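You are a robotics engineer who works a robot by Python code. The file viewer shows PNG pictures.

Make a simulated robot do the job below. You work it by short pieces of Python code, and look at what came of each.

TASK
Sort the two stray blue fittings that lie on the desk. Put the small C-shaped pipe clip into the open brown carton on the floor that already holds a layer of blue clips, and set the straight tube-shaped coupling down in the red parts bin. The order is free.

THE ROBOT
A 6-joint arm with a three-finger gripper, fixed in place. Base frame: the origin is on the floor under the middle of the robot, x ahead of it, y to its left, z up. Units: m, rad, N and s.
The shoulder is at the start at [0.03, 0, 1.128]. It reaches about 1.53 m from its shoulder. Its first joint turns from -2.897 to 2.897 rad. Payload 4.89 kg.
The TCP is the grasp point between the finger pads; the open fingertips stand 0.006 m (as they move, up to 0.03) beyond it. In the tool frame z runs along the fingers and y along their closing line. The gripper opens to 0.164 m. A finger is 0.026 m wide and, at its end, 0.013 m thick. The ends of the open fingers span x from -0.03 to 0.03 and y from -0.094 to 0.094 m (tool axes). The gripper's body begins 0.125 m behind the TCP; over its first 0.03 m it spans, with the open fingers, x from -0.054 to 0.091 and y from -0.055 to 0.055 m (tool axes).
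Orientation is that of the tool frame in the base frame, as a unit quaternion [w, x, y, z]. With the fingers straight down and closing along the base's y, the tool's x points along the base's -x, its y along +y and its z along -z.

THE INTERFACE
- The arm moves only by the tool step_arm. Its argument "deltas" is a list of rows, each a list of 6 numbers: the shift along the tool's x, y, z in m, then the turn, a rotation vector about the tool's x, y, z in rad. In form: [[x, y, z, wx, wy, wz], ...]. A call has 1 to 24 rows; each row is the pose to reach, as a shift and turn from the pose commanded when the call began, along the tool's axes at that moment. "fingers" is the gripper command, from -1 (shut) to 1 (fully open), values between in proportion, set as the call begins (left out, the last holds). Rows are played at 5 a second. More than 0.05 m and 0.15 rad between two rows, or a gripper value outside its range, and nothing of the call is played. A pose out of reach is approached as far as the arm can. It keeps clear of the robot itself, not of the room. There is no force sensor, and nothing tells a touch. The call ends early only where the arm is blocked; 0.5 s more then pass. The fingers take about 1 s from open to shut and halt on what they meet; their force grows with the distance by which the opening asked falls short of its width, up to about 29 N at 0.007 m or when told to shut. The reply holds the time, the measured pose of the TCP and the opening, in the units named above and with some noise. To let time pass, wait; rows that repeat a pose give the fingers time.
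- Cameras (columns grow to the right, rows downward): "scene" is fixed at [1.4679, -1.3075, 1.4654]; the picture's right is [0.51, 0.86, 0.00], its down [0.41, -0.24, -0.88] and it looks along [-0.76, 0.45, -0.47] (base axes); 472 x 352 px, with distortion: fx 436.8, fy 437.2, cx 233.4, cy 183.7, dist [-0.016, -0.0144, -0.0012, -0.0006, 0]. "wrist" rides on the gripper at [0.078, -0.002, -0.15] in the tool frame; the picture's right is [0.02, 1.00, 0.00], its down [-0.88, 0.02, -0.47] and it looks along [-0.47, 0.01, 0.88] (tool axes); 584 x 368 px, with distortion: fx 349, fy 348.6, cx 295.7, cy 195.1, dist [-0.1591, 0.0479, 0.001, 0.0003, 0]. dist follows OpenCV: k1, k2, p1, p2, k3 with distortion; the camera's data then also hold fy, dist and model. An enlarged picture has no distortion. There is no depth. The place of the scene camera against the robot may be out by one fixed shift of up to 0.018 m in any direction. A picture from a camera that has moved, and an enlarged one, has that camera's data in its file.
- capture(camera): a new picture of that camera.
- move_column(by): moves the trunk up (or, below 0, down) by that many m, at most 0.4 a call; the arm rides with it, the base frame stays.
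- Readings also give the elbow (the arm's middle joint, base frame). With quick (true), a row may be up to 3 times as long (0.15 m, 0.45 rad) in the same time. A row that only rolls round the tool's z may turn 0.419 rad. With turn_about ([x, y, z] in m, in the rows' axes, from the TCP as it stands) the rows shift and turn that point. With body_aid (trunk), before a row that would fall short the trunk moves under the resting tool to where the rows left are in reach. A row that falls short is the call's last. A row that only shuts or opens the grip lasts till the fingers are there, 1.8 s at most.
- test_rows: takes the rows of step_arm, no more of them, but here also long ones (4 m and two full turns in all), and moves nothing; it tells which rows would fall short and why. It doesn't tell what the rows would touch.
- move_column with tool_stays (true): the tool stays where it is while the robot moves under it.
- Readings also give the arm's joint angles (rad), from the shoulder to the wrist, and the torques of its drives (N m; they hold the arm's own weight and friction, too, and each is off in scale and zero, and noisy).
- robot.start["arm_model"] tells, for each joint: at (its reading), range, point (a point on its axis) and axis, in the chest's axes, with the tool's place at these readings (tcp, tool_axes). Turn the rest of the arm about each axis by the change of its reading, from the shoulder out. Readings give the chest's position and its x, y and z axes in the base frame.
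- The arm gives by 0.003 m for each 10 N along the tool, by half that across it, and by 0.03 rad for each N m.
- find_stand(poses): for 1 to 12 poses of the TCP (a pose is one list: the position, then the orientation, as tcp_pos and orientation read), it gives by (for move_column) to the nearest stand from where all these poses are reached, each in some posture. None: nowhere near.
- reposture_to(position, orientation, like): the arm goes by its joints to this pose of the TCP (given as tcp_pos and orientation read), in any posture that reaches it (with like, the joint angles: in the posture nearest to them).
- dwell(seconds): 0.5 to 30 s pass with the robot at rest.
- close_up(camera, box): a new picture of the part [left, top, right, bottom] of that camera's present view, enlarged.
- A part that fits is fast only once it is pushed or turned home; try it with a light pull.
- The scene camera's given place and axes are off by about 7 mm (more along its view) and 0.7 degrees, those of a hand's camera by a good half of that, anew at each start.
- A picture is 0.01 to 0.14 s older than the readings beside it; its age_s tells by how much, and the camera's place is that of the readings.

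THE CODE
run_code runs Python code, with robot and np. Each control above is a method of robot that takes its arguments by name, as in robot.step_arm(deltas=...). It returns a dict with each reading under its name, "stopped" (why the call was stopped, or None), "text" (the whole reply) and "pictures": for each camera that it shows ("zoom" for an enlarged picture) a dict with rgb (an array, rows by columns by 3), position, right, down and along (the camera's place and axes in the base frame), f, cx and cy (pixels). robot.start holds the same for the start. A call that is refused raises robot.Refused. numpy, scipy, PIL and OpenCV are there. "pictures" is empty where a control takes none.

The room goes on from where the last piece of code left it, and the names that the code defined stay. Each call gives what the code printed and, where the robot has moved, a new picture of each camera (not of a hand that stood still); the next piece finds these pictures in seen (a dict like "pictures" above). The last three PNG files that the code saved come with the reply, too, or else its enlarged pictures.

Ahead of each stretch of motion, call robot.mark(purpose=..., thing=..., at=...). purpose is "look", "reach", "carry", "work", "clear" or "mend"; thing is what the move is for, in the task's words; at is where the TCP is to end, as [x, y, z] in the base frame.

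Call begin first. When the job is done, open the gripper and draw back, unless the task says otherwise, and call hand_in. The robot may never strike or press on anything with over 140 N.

Request:
begin()

```text
The code runs in /workdir/runs/start0.
clock: 0.0
tcp_pos: [0.0818, -0.5566, 1.1785]
orientation: [0.0, 0.0, 1.0, 0.0]
gripper_width: 0.1638
joint angles: [1.478, -0.054, 0.0, 2.032, 0.0, 1.571, -1.478]
joint torques: [0.66, -15.65, 0.13, -19.5, -0.29, 0.09, 0.07]
elbow: [0.0264, 0.0303, 1.7184]
trunk travel left (down, up): [-0.175, 0.215]
chest position: [0.0001, -0.0, 1.128]
chest axes: [[1.0, -0.0002, 0.0], [0.0002, 1.0, 0.0], [0.0, 0.0, 1.0]]
at 0 s; pictures: scene, wrist
```

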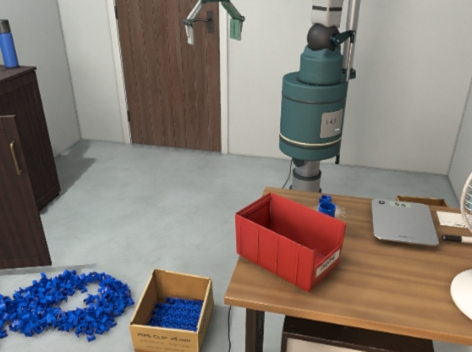

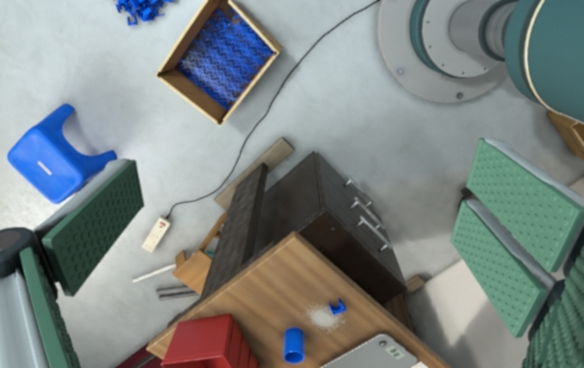

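```python
import json
s=robot.start
print({k:v for k,v in s.items() if k not in('pictures',)})
for k,p in s['pictures'].items():
    print(k,{a:b for a,b in p.items() if a!='rgb'})
from PIL import Image
z=robot.close_up(camera='scene',box=[290,175,370,235])
print(z['text'])
Image.fromarray(z['pictures']['zoom']['rgb']).save('a.png')
z2=robot.close_up(camera='wrist',box=[265,285,375,368])
Image.fromarray(z2['pictures']['zoom']['rgb']).save('b.png')
print({a:b for a,b in z2['pictures']['zoom'].items() if a!='rgb'})
z3=robot.close_up(camera='scene',box=[210,160,472,352])
Image.fromarray(z3['pictures']['zoom']['rgb']).save('c.png')
```

```text
{'stopped': None, 'text': 'clock: 0.0\ntcp_pos: [0.0818, -0.5566, 1.1785]\norientation: [0.0, 0.0, 1.0, 0.0]\ngripper_width: 0.1638\njoint angles: [1.478, -0.054, 0.0, 2.032, 0.0, 1.571, -1.478]\njoint torques: [0.66, -15.65, 0.13, -19.5, -0.29, 0.09, 0.07]\nelbow: [0.0264, 0.0303, 1.7184]\ntrunk travel left (down, up): [-0.175, 0.215]\nchest position: [0.0001, -0.0, 1.128]\nchest axes: [[1.0, -0.0002, 0.0], [0.0002, 1.0, 0.0], [0.0, 0.0, 1.0]]', 'clock': 0.0, 'tcp_pos': [0.0818, -0.5566, 1.1785], 'orientation': [0.0, 0.0, 1.0, 0.0], 'gripper_width': 0.1638, 'joint angles': [1.478, -0.054, 0.0, 2.032, 0.0, 1.571, -1.478], 'joint torques': [0.66, -15.65, 0.13, -19.5, -0.29, 0.09, 0.07], 'elbow': [0.0264, 0.0303, 1.7184], 'trunk travel left (down, up)': [-0.175, 0.215], 'chest position': [0.0001, -0.0, 1.128], 'chest axes': [[1.0, -0.0002, 0.0], [0.0002, 1.0, 0.0], [0.0, 0.0, 1.0]], 'arm_model': {'at': [1.47864, -0.05411, 0.0, 2.03209, 0.0, 1.5708, -1.47847], 'range': [[-2.86234, 2.86234], [-0.90757, 1.46608], [0.0, 0.0], [0.48869, 2.9147], [-2.86234, 2.86234], [-2.00713, 2.00713], [-3.00197, 3.00197]], 'point': [[0.03, 0.0, -0.178], [0.03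, 0.0, 0.0], [0.0291, 0.0096, 0.1776], [0.0271, 0.0319, 0.5919], [0.0721, -0.456, 0.3484], [0.0813, -0.5556, 0.3484], [0.0813, -0.5556, 0.2834]], 'axis': [[0.0, 0.0, -1.0], [0.0, 0.0, 0.0], [0.0, 0.0, 0.0], [0.0, 0.0, 0.0], [0.0919, -0.9958, 0.0], [0.9958, 0.0919, -0.0001], [-0.0001, 0.0, -1.0]], 'slides': [False, False, False, False, False, False, False], 'tcp': [0.0813, -0.5556, 0.0514], 'tool_axes': [[-1.0, 0.0003, 0.0001], [0.0003, 1.0, 0.0], [-0.0001, 0.0, -1.0]]}}
scene {'position': array([ 1.4679, -1.3075,  1.4654]), 'right': array([0.5106, 0.8598, 0.    ]), 'down': array([ 0.4069, -0.2416, -0.8809]), 'along': array([-0.7574,  0.4498, -0.4732]), 'f': 436.8, 'cx': 233.4, 'cy': 183.7, 'fy': 437.2, 'dist': array([-0.016 , -0.0144, -0.0012, -0.0006,  0.    ]), 'model': 'radial', 'age_s': 0.077}
wrist {'position': array([ 0.0028, -0.5576,  1.3299]), 'right': array([-2.160e-02,  9.998e-01,  2.000e-04]), 'down': array([0.881 , 0.019 , 0.4728]), 'along': array([ 0.4727,  0.0103, -0.8811]), 'f': 349.0, 'cx': 295.7, 'cy': 195.1, 'fy': 348.6, 'dist': array([-0.1591,  0.0479,  0.001 ,  0.0003,  0.    ]), 'model': 'radial', 'age_s': 0.044}
5.84 times; it has an f, cx and cy of its own
{'position': array([ 0.0028, -0.5576,  1.3299]), 'right': array([-2.160e-02,  9.998e-01,  2.000e-04]), 'down': array([0.881 , 0.019 , 0.4728]), 'along': array([ 0.4727,  0.0103, -0.8811]), 'f': 1437.6, 'cx': 186.7, 'cy': -374.7, 'age_s': 0.044}
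at 0 s; pictures: a.png, b.png, c.png
```

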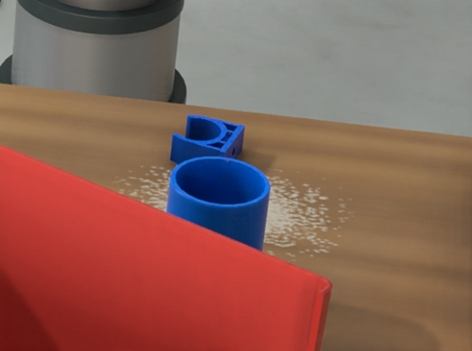

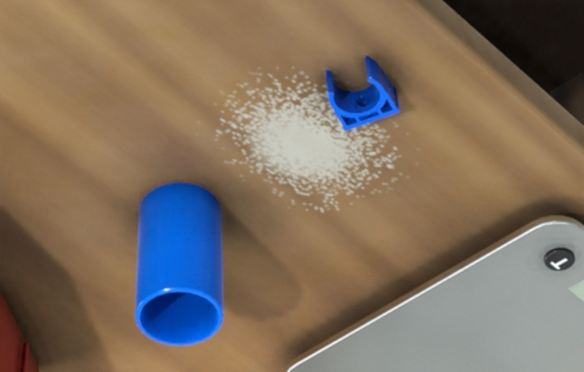

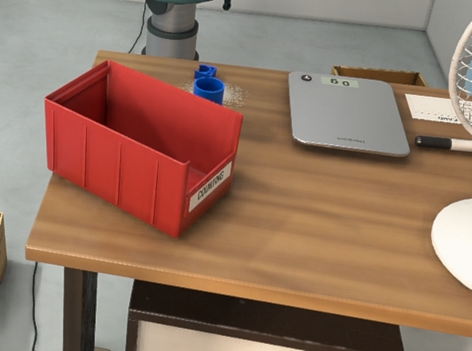

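```python
import cv2
from scipy.spatial.transform import Rotation as Rot
def ray(p,u,v):
    f=p['f'];fy=p.get('fy',f)
    if 'dist' in p and p['dist'] is not None:
        K=np.array([[f,0,p['cx']],[0,fy,p['cy']],[0,0,1.]])
        x,y=cv2.undistortPointsIter(np.array([[[u,v]]],float),K,np.array(p['dist'],float),None,None,(3,100,1e-9))[0,0]
    else:
        x=(u-p['cx'])/f;y=(v-p['cy'])/fy
    d=np.array(p['right'])*x+np.array(p['down'])*y+np.array(p['along'])
    return np.array(p['position']),d/np.linalg.norm(d)
def onz(p,u,v,z):
    o,d=ray(p,u,v);return o+d*(z-o[2])/d[2]
def tri(*obs):
    A=np.zeros((3,3));b=np.zeros(3);rs=[]
    for p,u,v in obs:
        o,d=ray(p,u,v);M=np.eye(3)-np.outer(d,d);A+=M;b+=M@o;rs.append((o,M))
    X=np.linalg.solve(A,b)
    return X,[round(float(np.linalg.norm(M@(X-o))),4) for o,M in rs]
def proj(p,X):
    X=np.atleast_2d(X)-np.array(p['position'])
    c=np.stack([X@p['right'],X@p['down'],X@p['along']],1)
    f=p['f'];fy=p.get('fy',f)
    K=np.array([[f,0,p['cx']],[0,fy,p['cy']],[0,0,1.]])
    d=np.array(p['dist'],float) if 'dist' in p else np.zeros(5)
    return cv2.projectPoints(c,np.zeros(3),np.zeros(3),K,d)[0][:,0]
def zoom(cam,box,name=None,up=1):
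    p=robot.close_up(camera=cam,box=box)['pictures']['zoom']
    if name:
        im=Image.fromarray(p['rgb'])
        if up!=1: im=im.resize((im.width*up,im.height*up),Image.BICUBIC)
        im.save(name)
    return p
np.set_printoptions(precision=4,suppress=True)
S1=z['pictures']['zoom'];W1=z2['pictures']['zoom'];S2=z3['pictures']['zoom']
print(S1['rgb'].shape,W1['rgb'].shape)
print('coupling top',tri((S1,219.5,181),(W1,179.5,316.5)))
S3=zoom('scene',[120,255,235,352],'a.png',2)
W3=zoom('wrist',[145,0,295,130],'b.png',2)
W4=zoom('wrist',[130,220,450,368],'c.png',2)
```

```text
(351, 472, 3) (372, 584, 3)
coupling top (array([ 0.6961, -0.5442,  0.8265]), [0.0029, 0.0029])
at 0 s; pictures: a.png, b.png, c.png
```

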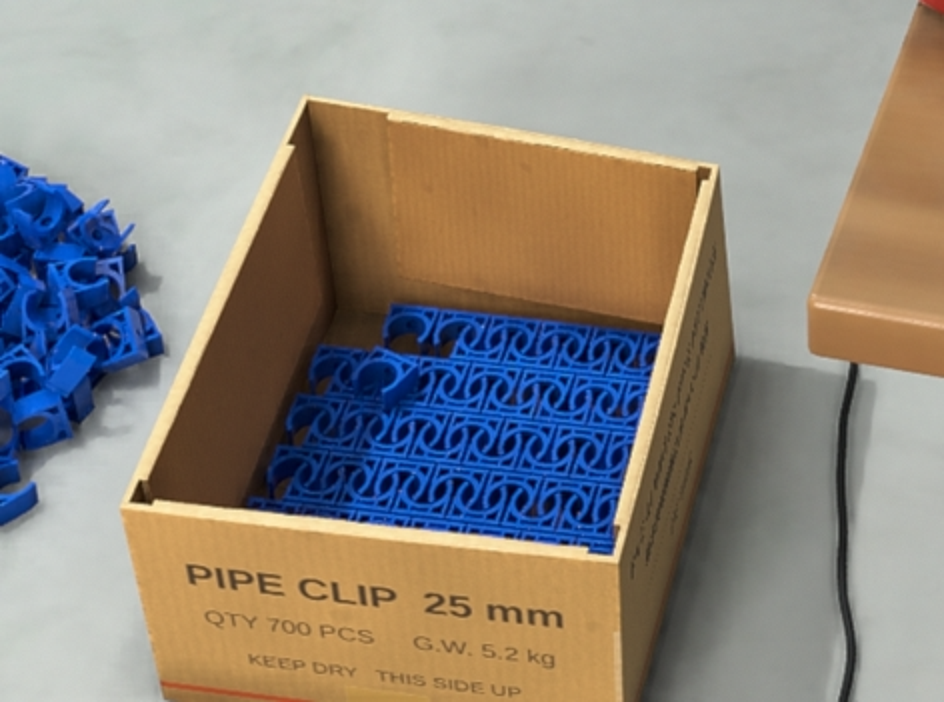

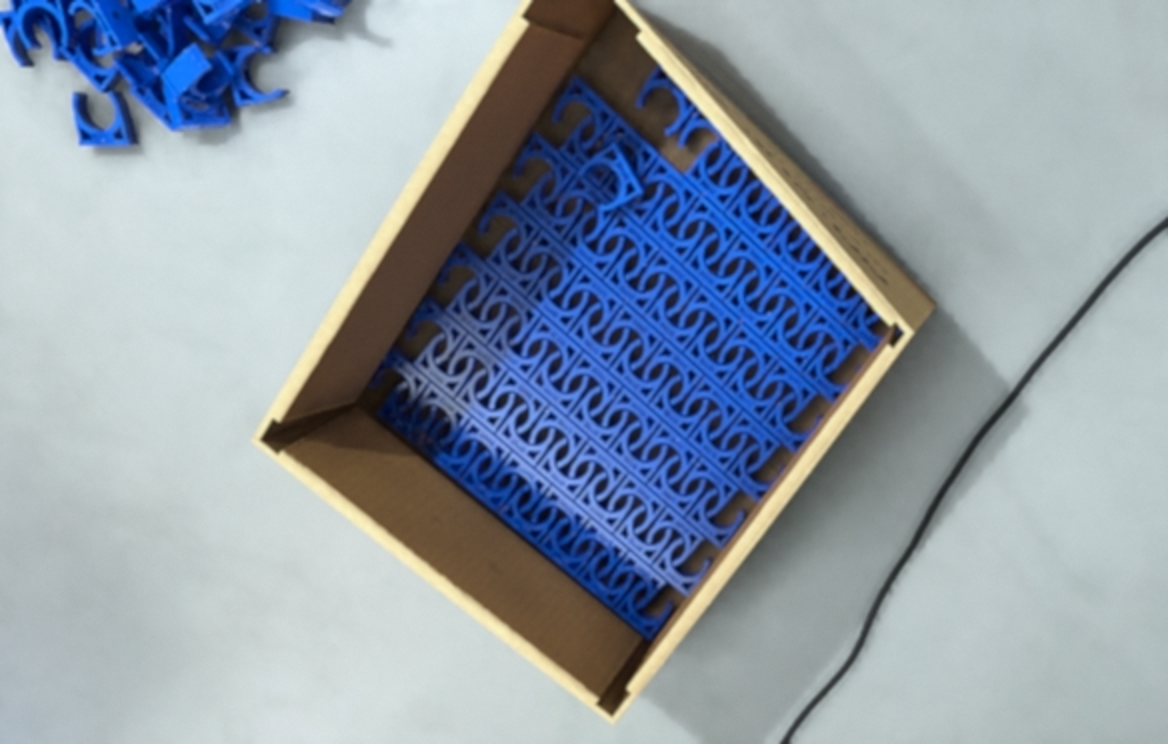

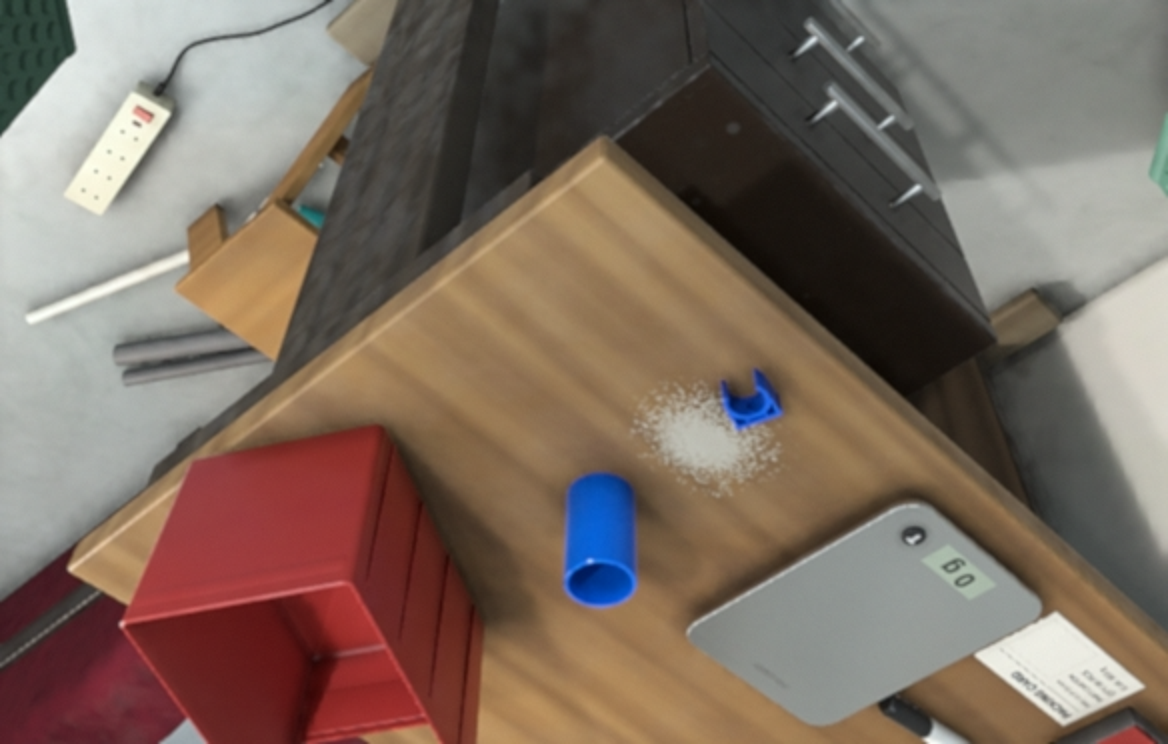

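```python
h=lambda p,u,v:(p,(u+.5)/2-.5,(v+.5)/2-.5)
print('carton rim')
print(tri(h(S3,122,508),h(W3,253,439)))
print(tri(h(S3,620,561),h(W3,613,722)))
print(tri(h(S3,718,166),h(W3,914,331)))
print('carton floor corner', tri(h(S3,735,356),h(W3,935,304)))
print('loose clip',tri(h(S3,386,372),h(W3,606,178)))
print('desk corner',tri((S2,98,51),h(W4,603,138)), tri((S2,26,249),h(W4,70,568)))
print('bin top', tri((S2,45,98),h(W4,123,625)), tri((S2,108,61),h(W4,351,582)))
print('clip', tri((S1,244,126),(W1,398,109)), tri((S1,222,156),(W1,346,129)))
print('scale', tri((S2,306,78),h(W4,913,537)))
S4=zoom('scene',[225,180,360,300],'a.png',2)
S5=zoom('scene',[310,188,345,214],'b.png',2)
W5=zoom('wrist',[318,290,358,322],'c.png',2)
```

```text
carton rim
(array([ 0.1848, -1.0242,  0.161 ]), [0.0011, 0.0011])
(array([ 0.3613, -0.8102,  0.1666]), [0.001, 0.001])
(array([ 0.1111, -0.6114,  0.1685]), [0.0037, 0.0037])
carton floor corner (array([ 0.1095, -0.6033,  0.0051]), [0.0029, 0.0029])
loose clip (array([ 0.0368, -0.8158,  0.0352]), [0.0015, 0.0015])
desk corner (array([ 0.3989, -0.5495,  0.7489]), [0.0021, 0.0021]) (array([ 0.7935, -0.936 ,  0.748 ]), [0.0044, 0.0044])
bin top (array([ 0.6674, -0.8301,  0.8785]), [0.0029, 0.0029]) (array([ 0.6258, -0.6916,  0.878 ]), [0.0022, 0.0022])
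clip (array([ 0.595 , -0.4296,  0.7736]), [0.0021, 0.0021]) (array([ 0.6108, -0.4574,  0.7721]), [0.0007, 0.0007])
scale (array([ 0.7077, -0.3282,  0.7784]), [0.0024, 0.0024])
at 0 s; pictures: a.png, b.png, c.png
```

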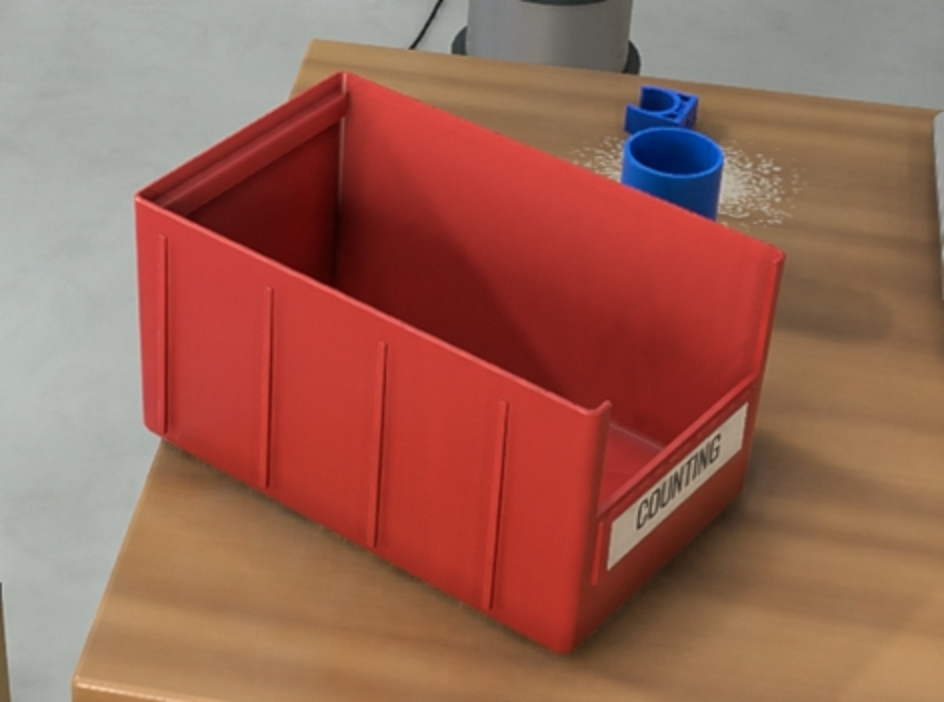

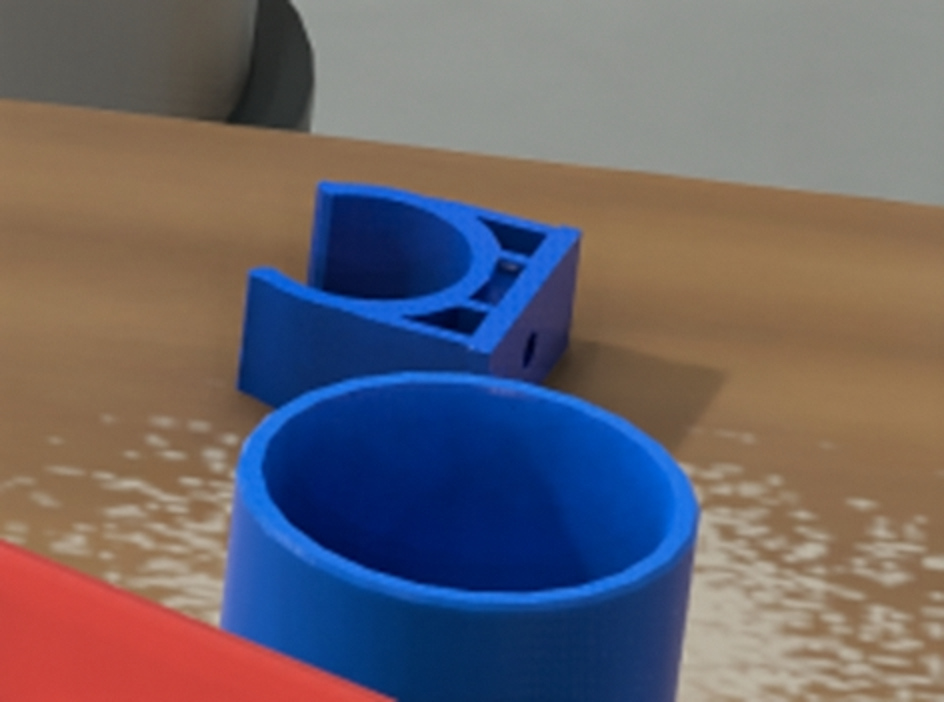

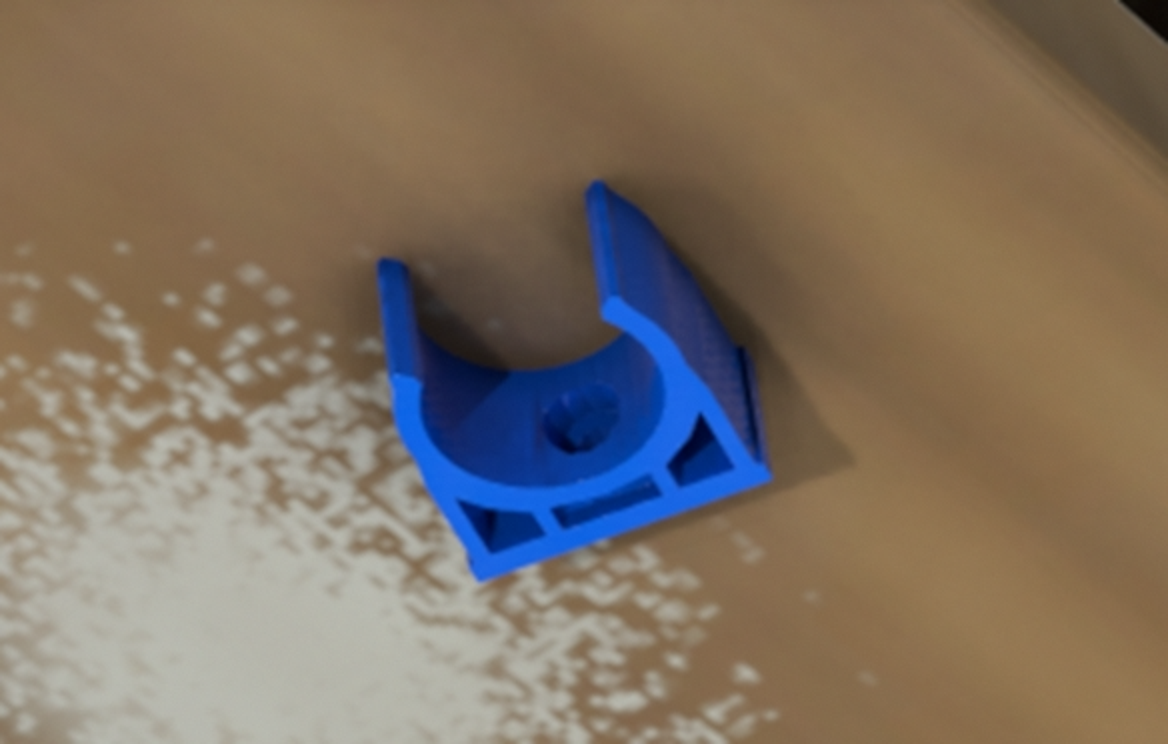

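```python
pts={'baseA':((581,233),(771,480)),'baseB':((490,356),(479,581)),'tipA':((326,184),(612,302)),'tipB':((256,270),(402,380)),'tipBbot':((239,388),(385,262))}
for k,(a,b) in pts.items(): print(k,tri(h(S5,*a),h(W5,*b)), onz(*h(W5,*b),0.772))
print('coupling',[onz(W1,u,v,0.8265) for u,v in [(136,316),(223,316),(179.5,287),(179.5,346)]], onz(W1,180,183,0.752))
print('bin',[onz(*h(S4,u,v),0.878) for u,v in [(137,196),(344,73),(783,254),(600,412)]])
print('bin bottom',[onz(*h(S4,u,v),0.75) for u,v in [(146,428),(566,655),(744,494)]])
print('carton',[onz(*h(S3,u,v),0.166) for u,v in [(122,508),(620,561),(718,166),(305,97)]])
print(robot.start['arm_model'])
```

```text
baseA (array([ 0.5957, -0.4291,  0.7743]), [0.0015, 0.0015]) [ 0.5967 -0.4299  0.772 ]
baseB (array([ 0.6114, -0.4574,  0.7738]), [0.0017, 0.0017]) [ 0.6117 -0.4586  0.772 ]
tipA (array([ 0.5713, -0.4473,  0.7743]), [0.0015, 0.0015]) [ 0.5724 -0.4481  0.772 ]
tipB (array([ 0.5825, -0.4676,  0.7742]), [0.0014, 0.0014]) [ 0.5836 -0.4684  0.772 ]
tipBbot (array([ 0.5824, -0.468 ,  0.7582]), [0.0013, 0.0013]) [ 0.5674 -0.4712  0.772 ]
coupling [array([ 0.6931, -0.5698,  0.8265]), array([ 0.6921, -0.5232,  0.8265]), array([ 0.6692, -0.5469,  0.8265]), array([ 0.7175, -0.546 ,  0.8265])] [ 0.6775 -0.5468  0.752 ]
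bin [array([ 0.6669, -0.8265,  0.878 ]), array([ 0.6236, -0.6871,  0.878 ]), array([ 0.8434, -0.6182,  0.878 ]), array([ 0.8885, -0.7544,  0.878 ])]
bin bottom [array([ 0.6654, -0.8205,  0.75  ]), array([ 0.8811, -0.7514,  0.75  ]), array([ 0.8409, -0.618 ,  0.75  ])]
carton [array([ 0.189 , -1.0261,  0.166 ]), array([ 0.3612, -0.8091,  0.166 ]), array([ 0.1068, -0.6134,  0.166 ]), array([-0.088 , -0.8104,  0.166 ])]
{'at': [1.47864, -0.05411, 0.0, 2.03209, 0.0, 1.5708, -1.47847], 'range': [[-2.86234, 2.86234], [-0.90757, 1.46608], [0.0, 0.0], [0.48869, 2.9147], [-2.86234, 2.86234], [-2.00713, 2.00713], [-3.00197, 3.00197]], 'point': [[0.03, 0.0, -0.178], [0.03, 0.0, 0.0], [0.0291, 0.0096, 0.1776], [0.0271, 0.0319, 0.5919], [0.0721, -0.456, 0.3484], [0.0813, -0.5556, 0.3484], [0.0813, -0.5556, 0.2834]], 'axis': [[0.0, 0.0, -1.0], [0.0, 0.0, 0.0], [0.0, 0.0, 0.0], [0.0, 0.0, 0.0], [0.0919, -0.9958, 0.0], [0.9958, 0.0919, -0.0001], [-0.0001, 0.0, -1.0]], 'slides': [False, False, False, False, False, False, False], 'tcp': [0.0813, -0.5556, 0.0514], 'tool_axes': [[-1.0, 0.0003, 0.0001], [0.0003, 1.0, 0.0], [-0.0001, 0.0, -1.0]]}
at 0 s; pictures: none, as the robot has not moved
```

```python
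R0=Rot.from_quat([0,1,0,0])
def Ryaw(deg): return Rot.from_euler('z',deg,degrees=True)*R0
def q_of(R): x=R.as_quat(); return [float(x[3]),float(x[0]),float(x[1]),float(x[2])]
def R_of(q): return Rot.from_quat([q[1],q[2],q[3],q[0]])
cmd_p=np.array(s['tcp_pos']);cmd_R=R_of(s['orientation'])
def rows_for(poses):
    return [list(map(float,np.r_[cmd_R.inv().apply(np.array(p)-cmd_p),(cmd_R.inv()*R).as_rotvec()])) for p,R in poses]
for nm,p,y in [('coup',[.694,-.546,.81],108),('bin',[.755,-.722,.81],108),('clip',[.591,-.449,.785],119),('cart',[.14,-.815,.055],76),('cart',[.14,-.815,.055],50),('cart',[.14,-.78,.055],50),('cart',[.14,-.815,.15],50)]:
    print(nm,p,y,robot.find_stand(poses=[p+q_of(Ryaw(y))])['text'])
print(robot.test_rows(deltas=rows_for([([.694,-.546,.93],Ryaw(108)),([.694,-.546,.81],Ryaw(108)),([.694,-.546,.97],Ryaw(108)),([.755,-.722,.97],Ryaw(108)),([.755,-.722,.81],Ryaw(108)),([.755,-.722,.97],Ryaw(108)),([.591,-.449,.785],Ryaw(119)),([.3,-.7,.85],Ryaw(76)),([.14,-.815,.4],Ryaw(50)),([.14,-.815,.2],Ryaw(50)),([.14,-.815,.055],Ryaw(50))]))['text'])
```

```text
coup [0.694, -0.546, 0.81] 108 by: 0.0
bin [0.755, -0.722, 0.81] 108 by: 0.0
clip [0.591, -0.449, 0.785] 119 by: 0.0
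cart [0.14, -0.815, 0.055] 76 by: None
cart [0.14, -0.815, 0.055] 50 by: None
cart [0.14, -0.78, 0.055] 50 by: None
cart [0.14, -0.815, 0.15] 50 by: None
would fall short: row 10, 11 (row 10: joint 2, 3 at its end (1 is at the shoulder); short by 0.166 m and 0.0 rad; no clear posture reaches the last pose from here; with body_aid the robot looks for a place from which the rows are in reach)
at 0 s; pictures: scene, wrist
```

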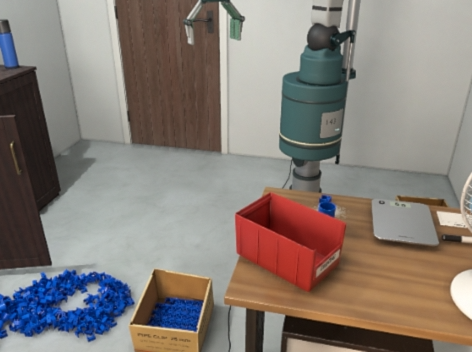

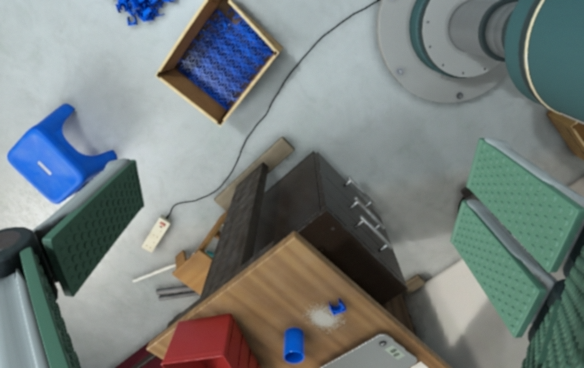

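```python
import time
def lean_pose(x,y,zz,lean,yaw=50):
    r=np.array([x-0.03,y,0]);r/=np.linalg.norm(r)
    ax=np.cross([0,0,-1],r)  # positive lean: fingers point outward
    return [x,y,zz]+q_of(Rot.from_rotvec(ax*np.radians(lean))*Ryaw(yaw))
t=time.time()
for (x,y) in [(.14,-.815),(.125,-.73),(.16,-.9)]:
    for lean in (0,-12,12):
        lo,hi=0.03,0.35;by=None
        for i in range(6):
            m=(lo+hi)/2
            r=robot.find_stand(poses=[lean_pose(x,y,m,lean)])
            if r['by'] is None: lo=m
            else: hi=m;by=r['by']
        print(x,y,lean,round(hi,3),by,round(time.time()-t,1))
```

```text
0.14 -0.815 0 0.265 -0.1 0.8
0.14 -0.815 -12 0.29 -0.1 1.7
0.14 -0.815 12 0.35 None 2.5
0.125 -0.73 0 0.35 None 3.4
0.125 -0.73 -12 0.35 None 4.2
0.125 -0.73 12 0.35 None 5.1
0.16 -0.9 0 0.295 -0.1 5.9
0.16 -0.9 -12 0.335 -0.1 6.8
0.16 -0.9 12 0.28 -0.1 7.7
at 0 s; pictures: scene, wrist
```

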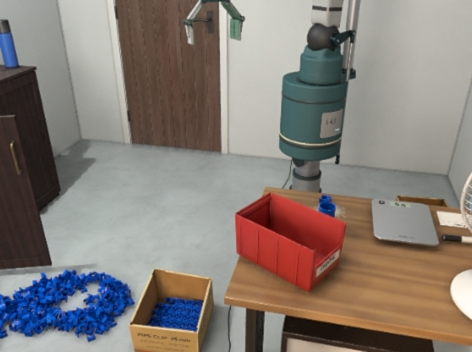

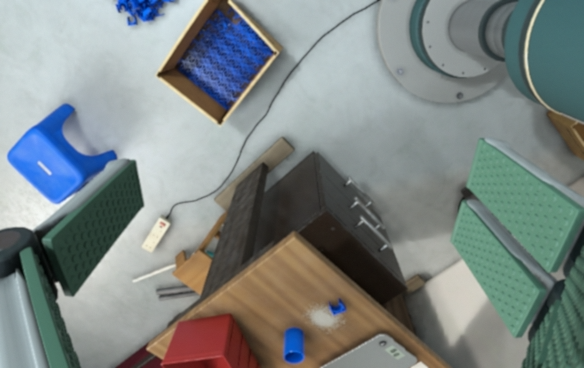

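```python
from scipy.interpolate import CubicSpline, PchipInterpolator
from scipy.spatial.transform import Slerp
cmd_yaw=0.0
def plan(pts,yaw_end,vmax=0.045,wmax=0.135,nmin=3,yaw_span=(0,1),smooth=0.0):
    P=np.vstack([cmd_p]+[np.array(p,float) for p in pts])
    d=np.r_[0,np.cumsum(np.linalg.norm(np.diff(P,axis=0),axis=1))]
    ss=np.linspace(0,d[-1],600)
    C=PchipInterpolator(d,P)(ss) if len(P)>2 else P[0]+np.outer(ss/d[-1],P[1]-P[0])
    L=np.r_[0,np.cumsum(np.linalg.norm(np.diff(C,axis=0),axis=1))]
    for n in range(nmin,80):
        t=np.arange(n+1)/n
        a=min(0.5,2.5/n)
        tt=np.linspace(0,1,1001);v=np.minimum(1,np.minimum(tt,1-tt)/a)+1e-3;u=np.cumsum(v);u=(u-u[0])/(u[-1]-u[0])
        u=np.interp(t,tt,u)
        Q=np.stack([np.interp(u*L[-1],L,C[:,i]) for i in range(3)],1)
        Y=cmd_yaw+(yaw_end-cmd_yaw)*np.clip((u-yaw_span[0])/(yaw_span[1]-yaw_span[0]),0,1)
        if np.linalg.norm(np.diff(Q,axis=0),axis=1).max()<=vmax and np.radians(np.abs(np.diff(Y)).max())<=wmax: break
    return [(Q[i],Y[i]) for i in range(1,n+1)]
last=None
def play(path,fingers=None):
    global cmd_p,cmd_R,cmd_yaw,last
    for i in range(0,len(path),24):
        seg=path[i:i+24]
        kw={} if fingers is None else {'fingers':fingers}
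        r=robot.step_arm(deltas=rows_for([(p,Ryaw(y)) for p,y in seg]),**kw)
        last=r
        print(r['text'])
        if r['stopped']:
            print('STOPPED',r['stopped']);return r
        cmd_p=np.array(seg[-1][0]);cmd_yaw=float(seg[-1][1]);cmd_R=Ryaw(cmd_yaw)
    return r
path=plan([[.52,-.549,1.04],[.694,-.546,.925]],108,yaw_span=(0,0.95))
print(len(path), robot.test_rows(deltas=rows_for([(p,Ryaw(y)) for p,y in path]))['text'])
robot.mark(purpose='reach',thing='straight tube-shaped coupling',at=[.694,-.546,.822])
r=play(path,fingers=0.1)
```

```text
18 every row is in reach
clock: 4.1
tcp_pos: [0.6949, -0.5443, 0.9246]
orientation: [0.003, 0.81, -0.586, -0.003]
gripper_width: 0.0902
joint angles: [0.682, 0.658, 0.0, 2.325, -0.007, 1.576, -2.571]
joint torques: [0.89, -35.8, -0.01, -15.94, -0.32, 0.09, -0.01]
elbow: [0.3078, -0.2313, 1.5982]
joints allow a turn about the tool's z of: [5.585, -0.349]
trunk travel left (down, up): [-0.175, 0.215]
chest position: [-0.0, -0.0, 1.128]
chest axes: [[1.0, 0.0001, 0.0001], [-0.0001, 1.0, 0.0], [-0.0001, 0.0, 1.0]]
at 4 s; pictures: scene, wrist
```

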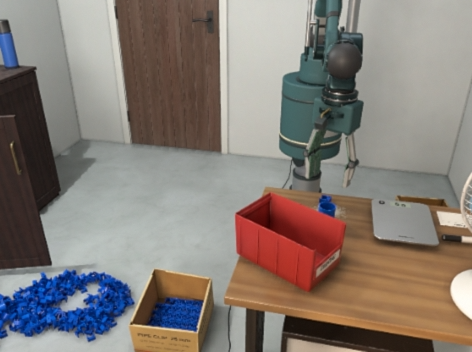

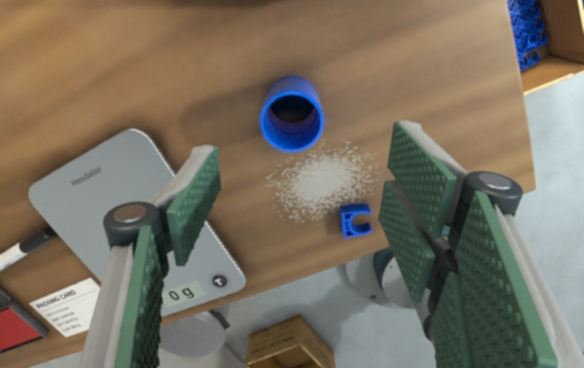

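```python
Wb=seen['wrist'];Sb=seen['scene']
W6=zoom('wrist',[240,65,350,165],'a.png',2)
W7=zoom('wrist',[325,195,390,248],'b.png',2)
S6=zoom('scene',[280,90,390,225],'c.png',2)
```

```text
at 4 s; pictures: a.png, b.png, c.png
```

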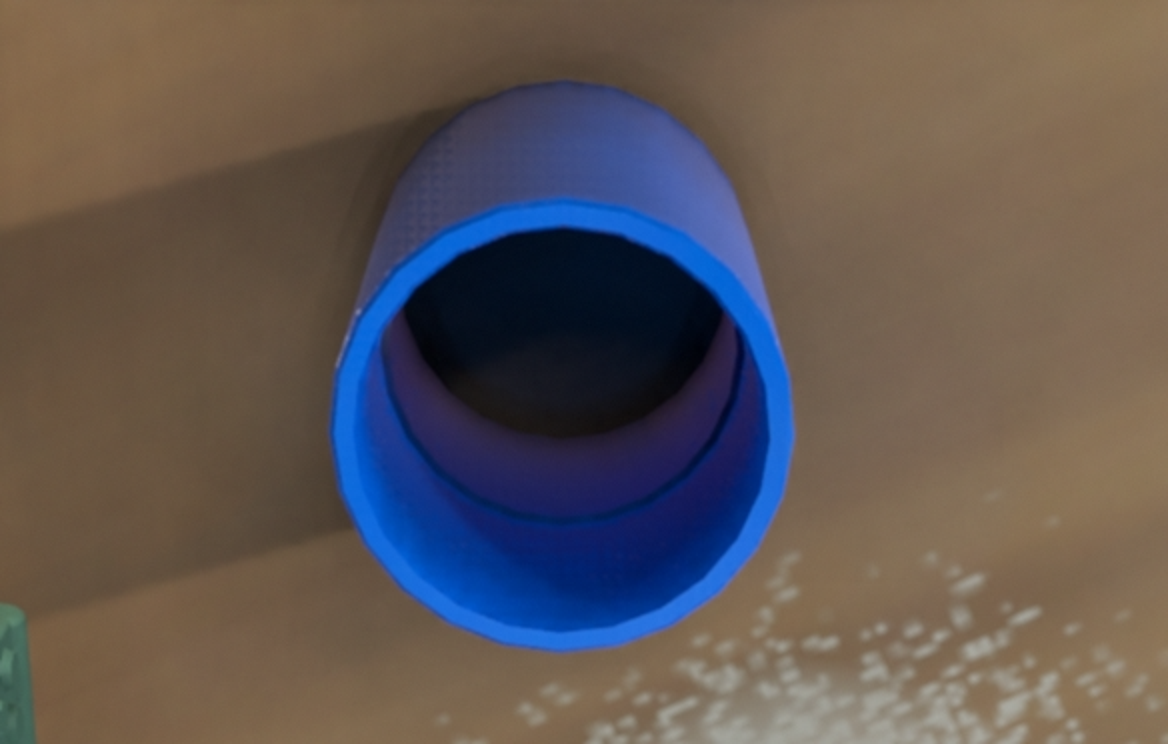

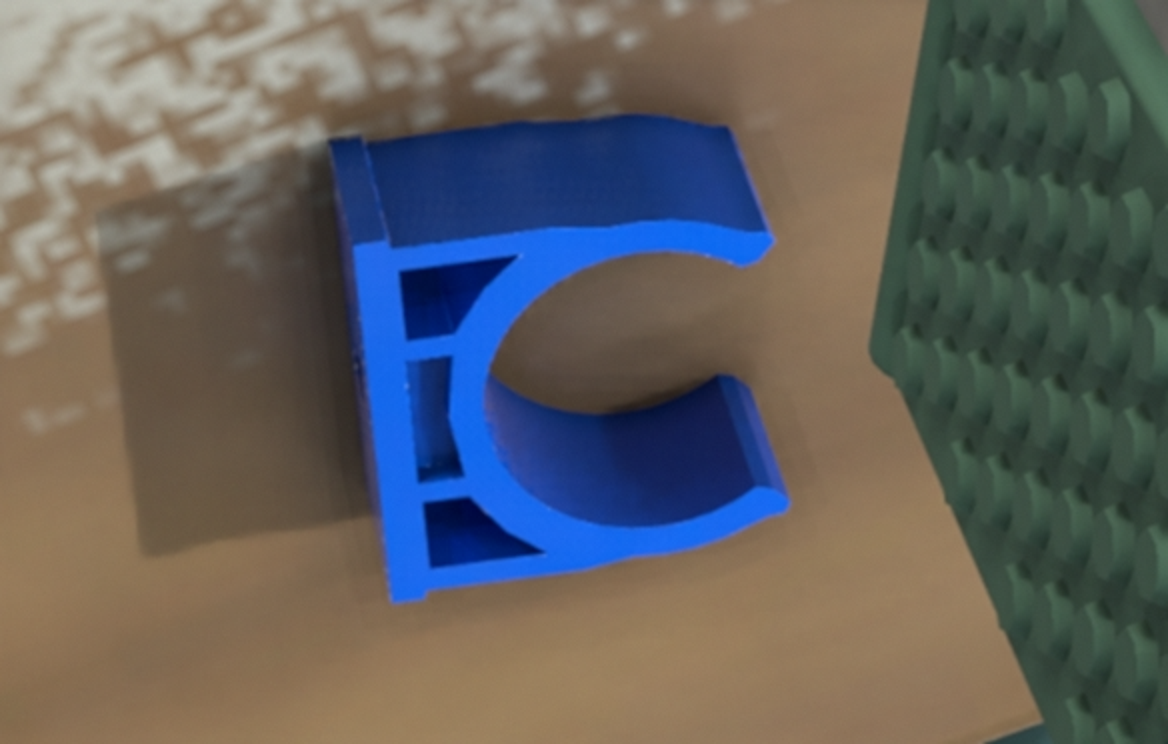

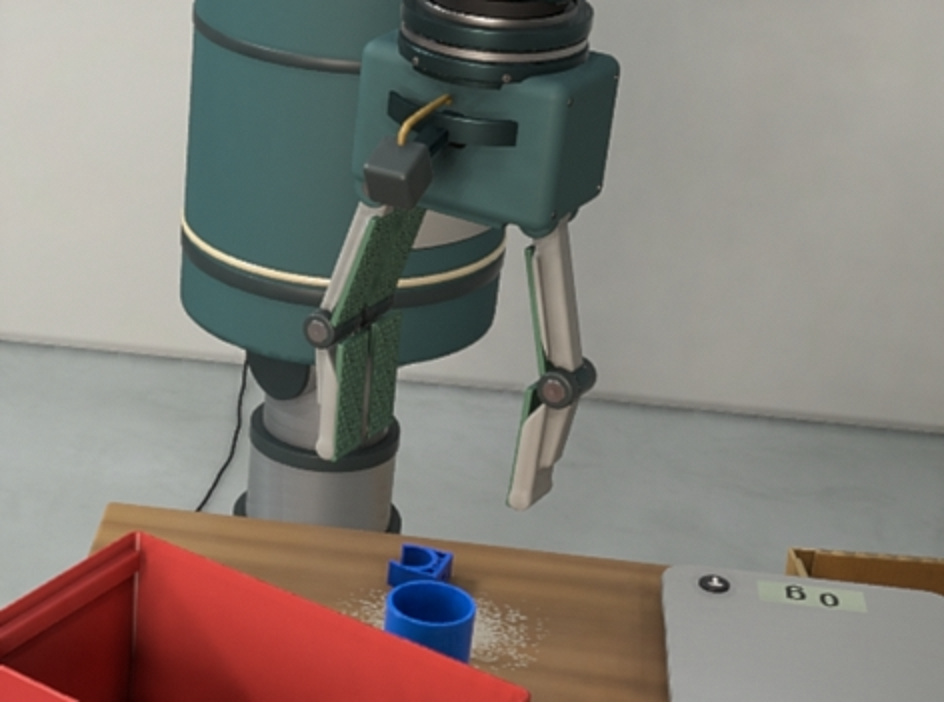

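```python
print('coup top ww',tri((W1,179.5,316.5),h(W6,563,425)),'all',tri((W1,179.5,316.5),h(W6,563,425),(S1,219.5,181)))
for zz in (0.826,0.83,0.834):
    P=np.array([onz(*h(W6,u,v),zz) for u,v in [(331,425),(795,425),(563,198),(563,652)]]);print(zz,P.mean(0),np.linalg.norm(P[0]-P[1]),np.linalg.norm(P[2]-P[3]))
for zz in (0.75,0.755,0.76): print('bottom near edge',zz,onz(*h(W6,563,80),zz))
print('near top edge',onz(*h(W6,563,198),0.83))
new={'baseA':(392,602),'baseB':(355,245),'tipA':(785,505),'tipB':(770,245),'tipBbot':(728,127)}
for k,(a,b) in pts.items(): print(k,tri(h(W7,*new[k]),h(W5,*b)),tri(h(W7,*new[k]),h(W5,*b),h(S5,*a)))
# fingertips
pT=np.array(last['tcp_pos']);RT=R_of(last['orientation'])
for a,b in [((Wb,216,146),h(S6,509,503)),((Wb,395,123),h(S6,335,459))]:
    X,e=tri(a,b);print('tip in tool',RT.inv().apply(X-pT),e)
for (u,v),xx in [((216,146),.013),((395,123),.03),((219,190),-.013)]:
    o,d=ray(Wb,u,v);o=RT.inv().apply(o-pT);d=RT.inv().apply(d);print(o+d*(xx-o[0])/d[0])
```

```text
coup top ww (array([ 0.6981, -0.5473,  0.8224]), [0.001, 0.001]) all (array([ 0.6976, -0.5462,  0.8261]), [0.0024, 0.0031, 0.0042])
0.826 [ 0.6981 -0.5488  0.826 ] 0.047324903861431636 0.04725264120274427
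0.83 [ 0.6985 -0.5499  0.83  ] 0.04657012070574694 0.04649901056155225
0.834 [ 0.6989 -0.551   0.834 ] 0.045815337550062105 0.04574537992036008
bottom near edge 0.75 [ 0.7055 -0.5697  0.75  ]
bottom near edge 0.755 [ 0.7057 -0.5705  0.755 ]
bottom near edge 0.76 [ 0.706  -0.5712  0.76  ]
near top edge [ 0.706  -0.5714  0.83  ]
baseA (array([ 0.5979, -0.4302,  0.7705]), [0.0006, 0.0006]) (array([ 0.5972, -0.4301,  0.7732]), [0.0024, 0.0012, 0.0028])
baseB (array([ 0.6132, -0.4589,  0.7703]), [0.0006, 0.0006]) (array([ 0.6127, -0.4585,  0.773 ]), [0.0024, 0.0014, 0.0029])
tipA (array([ 0.5732, -0.4485,  0.7709]), [0.0007, 0.0007]) (array([ 0.5727, -0.4483,  0.7733]), [0.0023, 0.0012, 0.0027])
tipB (array([ 0.5843, -0.4691,  0.7708]), [0.0009, 0.0009]) (array([ 0.5838, -0.4687,  0.7733]), [0.0024, 0.0012, 0.0026])
tipBbot (array([ 0.5846, -0.4695,  0.7545]), [0.001, 0.001]) (array([ 0.584 , -0.4693,  0.7573]), [0.0027, 0.0013, 0.0027])
tip in tool [ 0.014  -0.0437  0.0147] [0.0036, 0.0036]
tip in tool [0.0308 0.0474 0.0131] [0.0013, 0.0013]
[ 0.013  -0.043   0.0244]
[0.03   0.05   0.0177]
[-0.013  -0.0431  0.0228]
at 4 s; pictures: none, as the robot has not moved
```

```python
robot.mark(purpose='reach',thing='straight tube-shaped coupling',at=[.6975,-.5485,.812])
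r=play(plan([[.6975,-.5485,.812]],108,vmax=0.035))
r=play([(cmd_p.copy(),cmd_yaw)],fingers=-1)
```

```text
clock: 5.8
tcp_pos: [0.6971, -0.5477, 0.8104]
orientation: [0.002, 0.81, -0.586, -0.002]
gripper_width: 0.0902
joint angles: [0.686, 0.805, 0.0, 2.478, -0.005, 1.574, -2.573]
joint torques: [0.5, -38.1, 0.3, -13.69, -0.44, 0.02, 0.04]
elbow: [0.3635, -0.2699, 1.5374]
joints allow a turn about the tool's z of: [5.585, -0.349]
trunk travel left (down, up): [-0.175, 0.215]
chest position: [-0.0, -0.0, 1.128]
chest axes: [[1.0, 0.0, 0.0001], [0.0, 1.0, 0.0], [-0.0001, 0.0, 1.0]]
clock: 7.3
tcp_pos: [0.6971, -0.5477, 0.8104]
orientation: [0.002, 0.81, -0.586, -0.002]
gripper_width: 0.0473
joint angles: [0.686, 0.805, 0.0, 2.478, -0.005, 1.574, -2.573]
joint torques: [0.87, -38.08, -0.05, -13.7, -0.31, 0.11, 0.03]
elbow: [0.3635, -0.2699, 1.5374]
joints allow a turn about the tool's z of: [5.585, -0.349]
trunk travel left (down, up): [-0.175, 0.215]
chest position: [0.0001, -0.0, 1.128]
chest axes: [[1.0, 0.0, 0.0], [0.0, 1.0, 0.0], [0.0, 0.0, 1.0]]
at 7 s; pictures: scene, wrist
```

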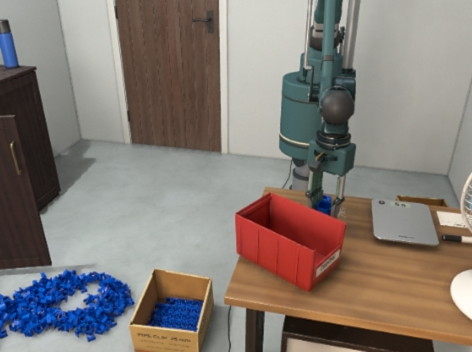

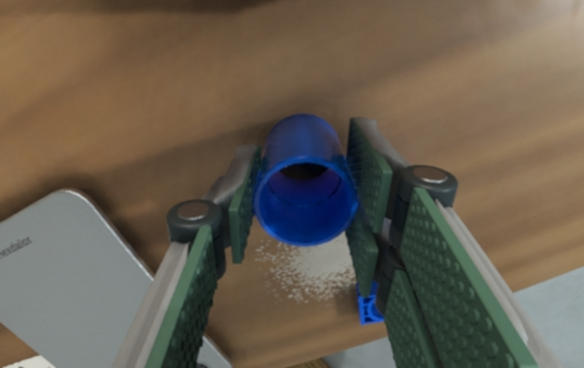

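```python
Wc=seen['wrist'];Sc=seen['scene']
W8=zoom('wrist',[205,100,405,270],'a.png',2)
S7=zoom('scene',[290,150,365,225],'b.png',2)
pT8=np.array(last['tcp_pos']);RT8=R_of(last['orientation'])
B=[tri((S2,45,98),h(W4,123,625))[0],tri((S2,108,61),h(W4,351,582))[0]]
print(B,[onz(W4,*h(W4,u,v)[1:],0.875) for u,v in [(123,625),(351,582)]])
print([onz(*h(W4,u,v),0.753) for u,v in [(192,461),(382,425)]], onz(*h(W4,315,660),0.756))
```

```text
[array([ 0.6674, -0.8301,  0.8785]), array([ 0.6258, -0.6916,  0.878 ])] [array([ 0.6707, -0.8346,  0.875 ]), array([ 0.6282, -0.6941,  0.875 ])]
[array([ 0.6699, -0.8305,  0.753 ]), array([ 0.6323, -0.6966,  0.753 ])] [ 0.8851 -0.7652  0.756 ]
at 7 s; pictures: a.png, b.png
```

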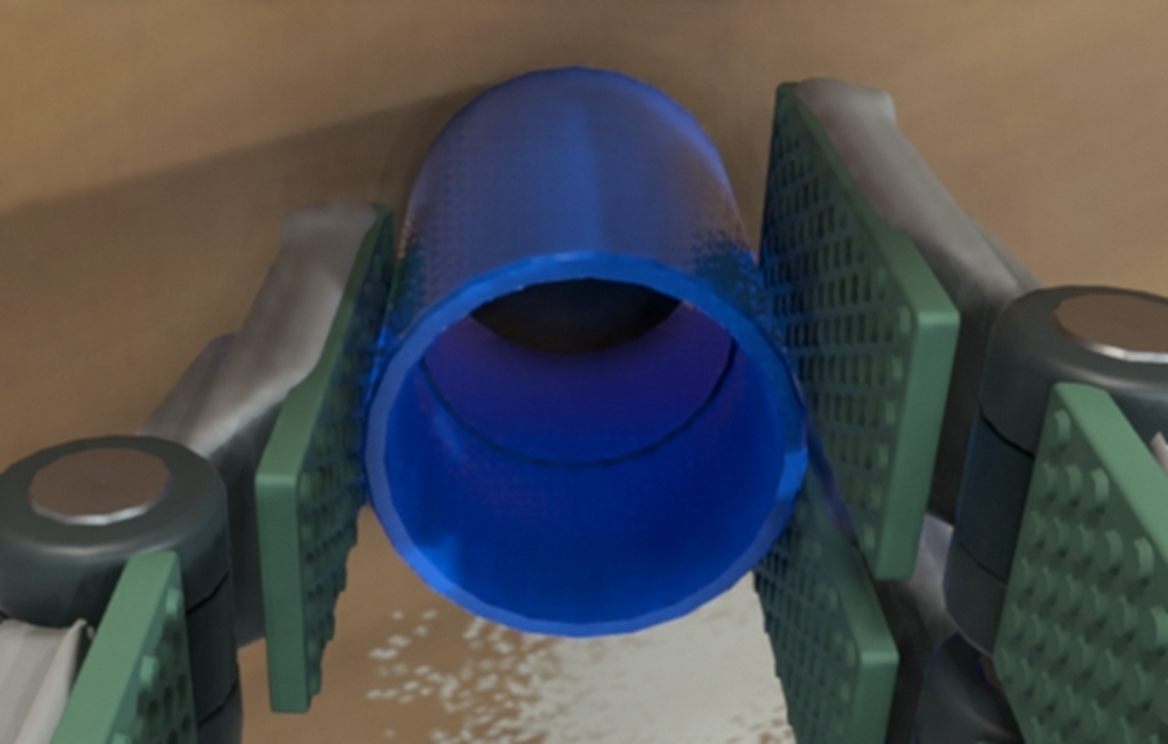

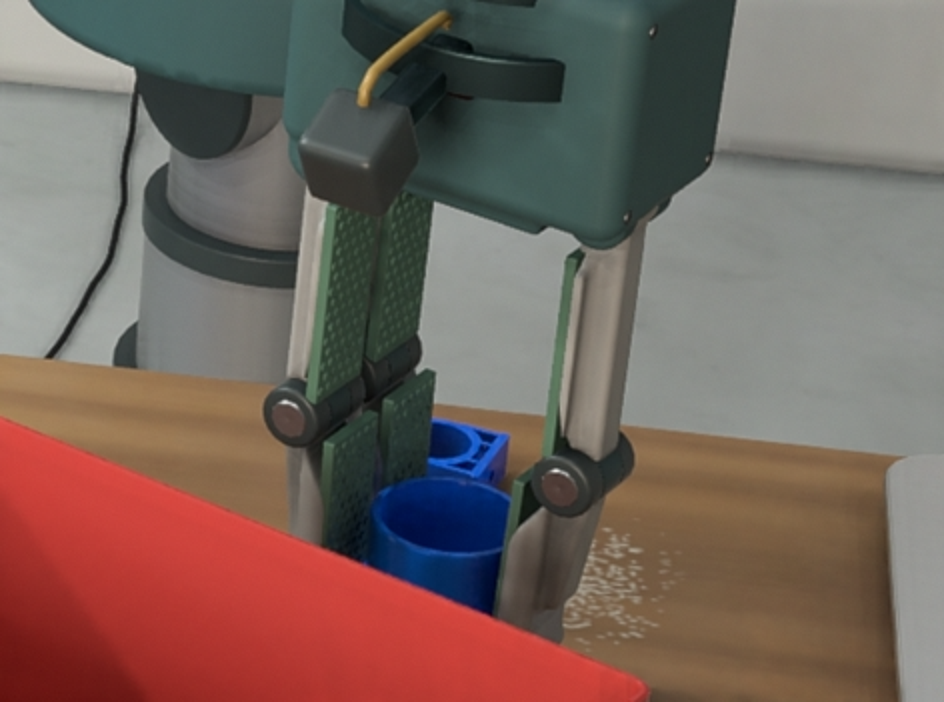

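```python
robot.mark(purpose='carry',thing='straight tube-shaped coupling',at=[.758,-.727,.815])
path=plan([[.699,-.553,.89],[.713,-.595,.965],[.742,-.68,.978],[.758,-.727,.94]],108,vmax=0.042)
print(np.array([p for p,y in path]))
r=play(path)
```

```text
[[ 0.6975 -0.5485  0.8197]
 [ 0.6977 -0.5492  0.8427]
 [ 0.6986 -0.5518  0.8788]
 [ 0.7012 -0.5595  0.9158]
 [ 0.707  -0.577   0.949 ]
 [ 0.717  -0.6068  0.9687]
 [ 0.7291 -0.6422  0.9753]
 [ 0.7414 -0.6782  0.978 ]
 [ 0.7516 -0.7081  0.9628]
 [ 0.7565 -0.7225  0.9459]
 [ 0.758  -0.727   0.94  ]]
clock: 9.9
tcp_pos: [0.7573, -0.7278, 0.9402]
orientation: [0.002, 0.81, -0.587, 0.001]
gripper_width: 0.0463
joint angles: [0.784, 0.871, 0.0, 2.091, -0.003, 1.569, -2.67]
joint torques: [0.41, -44.82, 0.23, -19.4, -0.34, 0.02, 0.09]
elbow: [0.3533, -0.3222, 1.511]
joints allow a turn about the tool's z of: [5.585, -0.349]
trunk travel left (down, up): [-0.175, 0.215]
chest position: [0.0001, -0.0001, 1.128]
chest axes: [[1.0, -0.0001, 0.0], [0.0001, 1.0, 0.0001], [0.0, -0.0001, 1.0]]
at 10 s; pictures: scene, wrist
```

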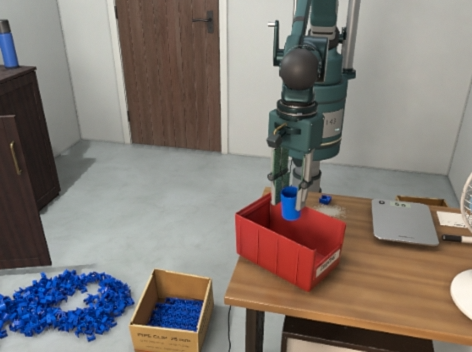

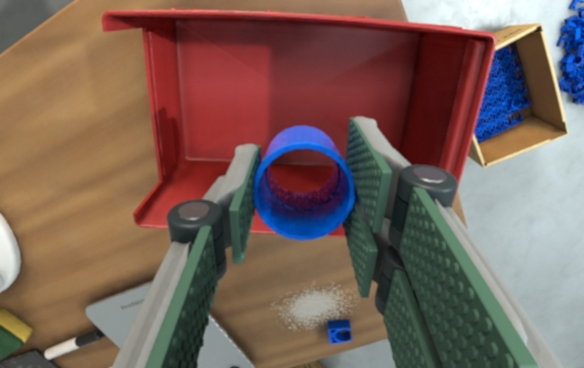

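```python
Wd=seen['wrist']
W9=zoom('wrist',[90,0,510,265],'a.png',2)
print([onz(Wd,u,v,0.876) for u,v in [(103,13),(495,34),(134,222)]])
print([onz(Wd,u,v,0.756) for u,v in [(176,20),(186,159),(419,33)]])
S8=zoom('scene',[225,160,360,300],'b.png',2)
```

```text
[array([ 0.8923, -0.77  ,  0.876 ]), array([ 0.6672, -0.837 ,  0.876 ]), array([ 0.8526, -0.6298,  0.876 ])]
[array([ 0.8847, -0.7659,  0.756 ]), array([ 0.8462, -0.6346,  0.756 ]), array([ 0.6722, -0.8288,  0.756 ])]
at 10 s; pictures: a.png, b.png
```

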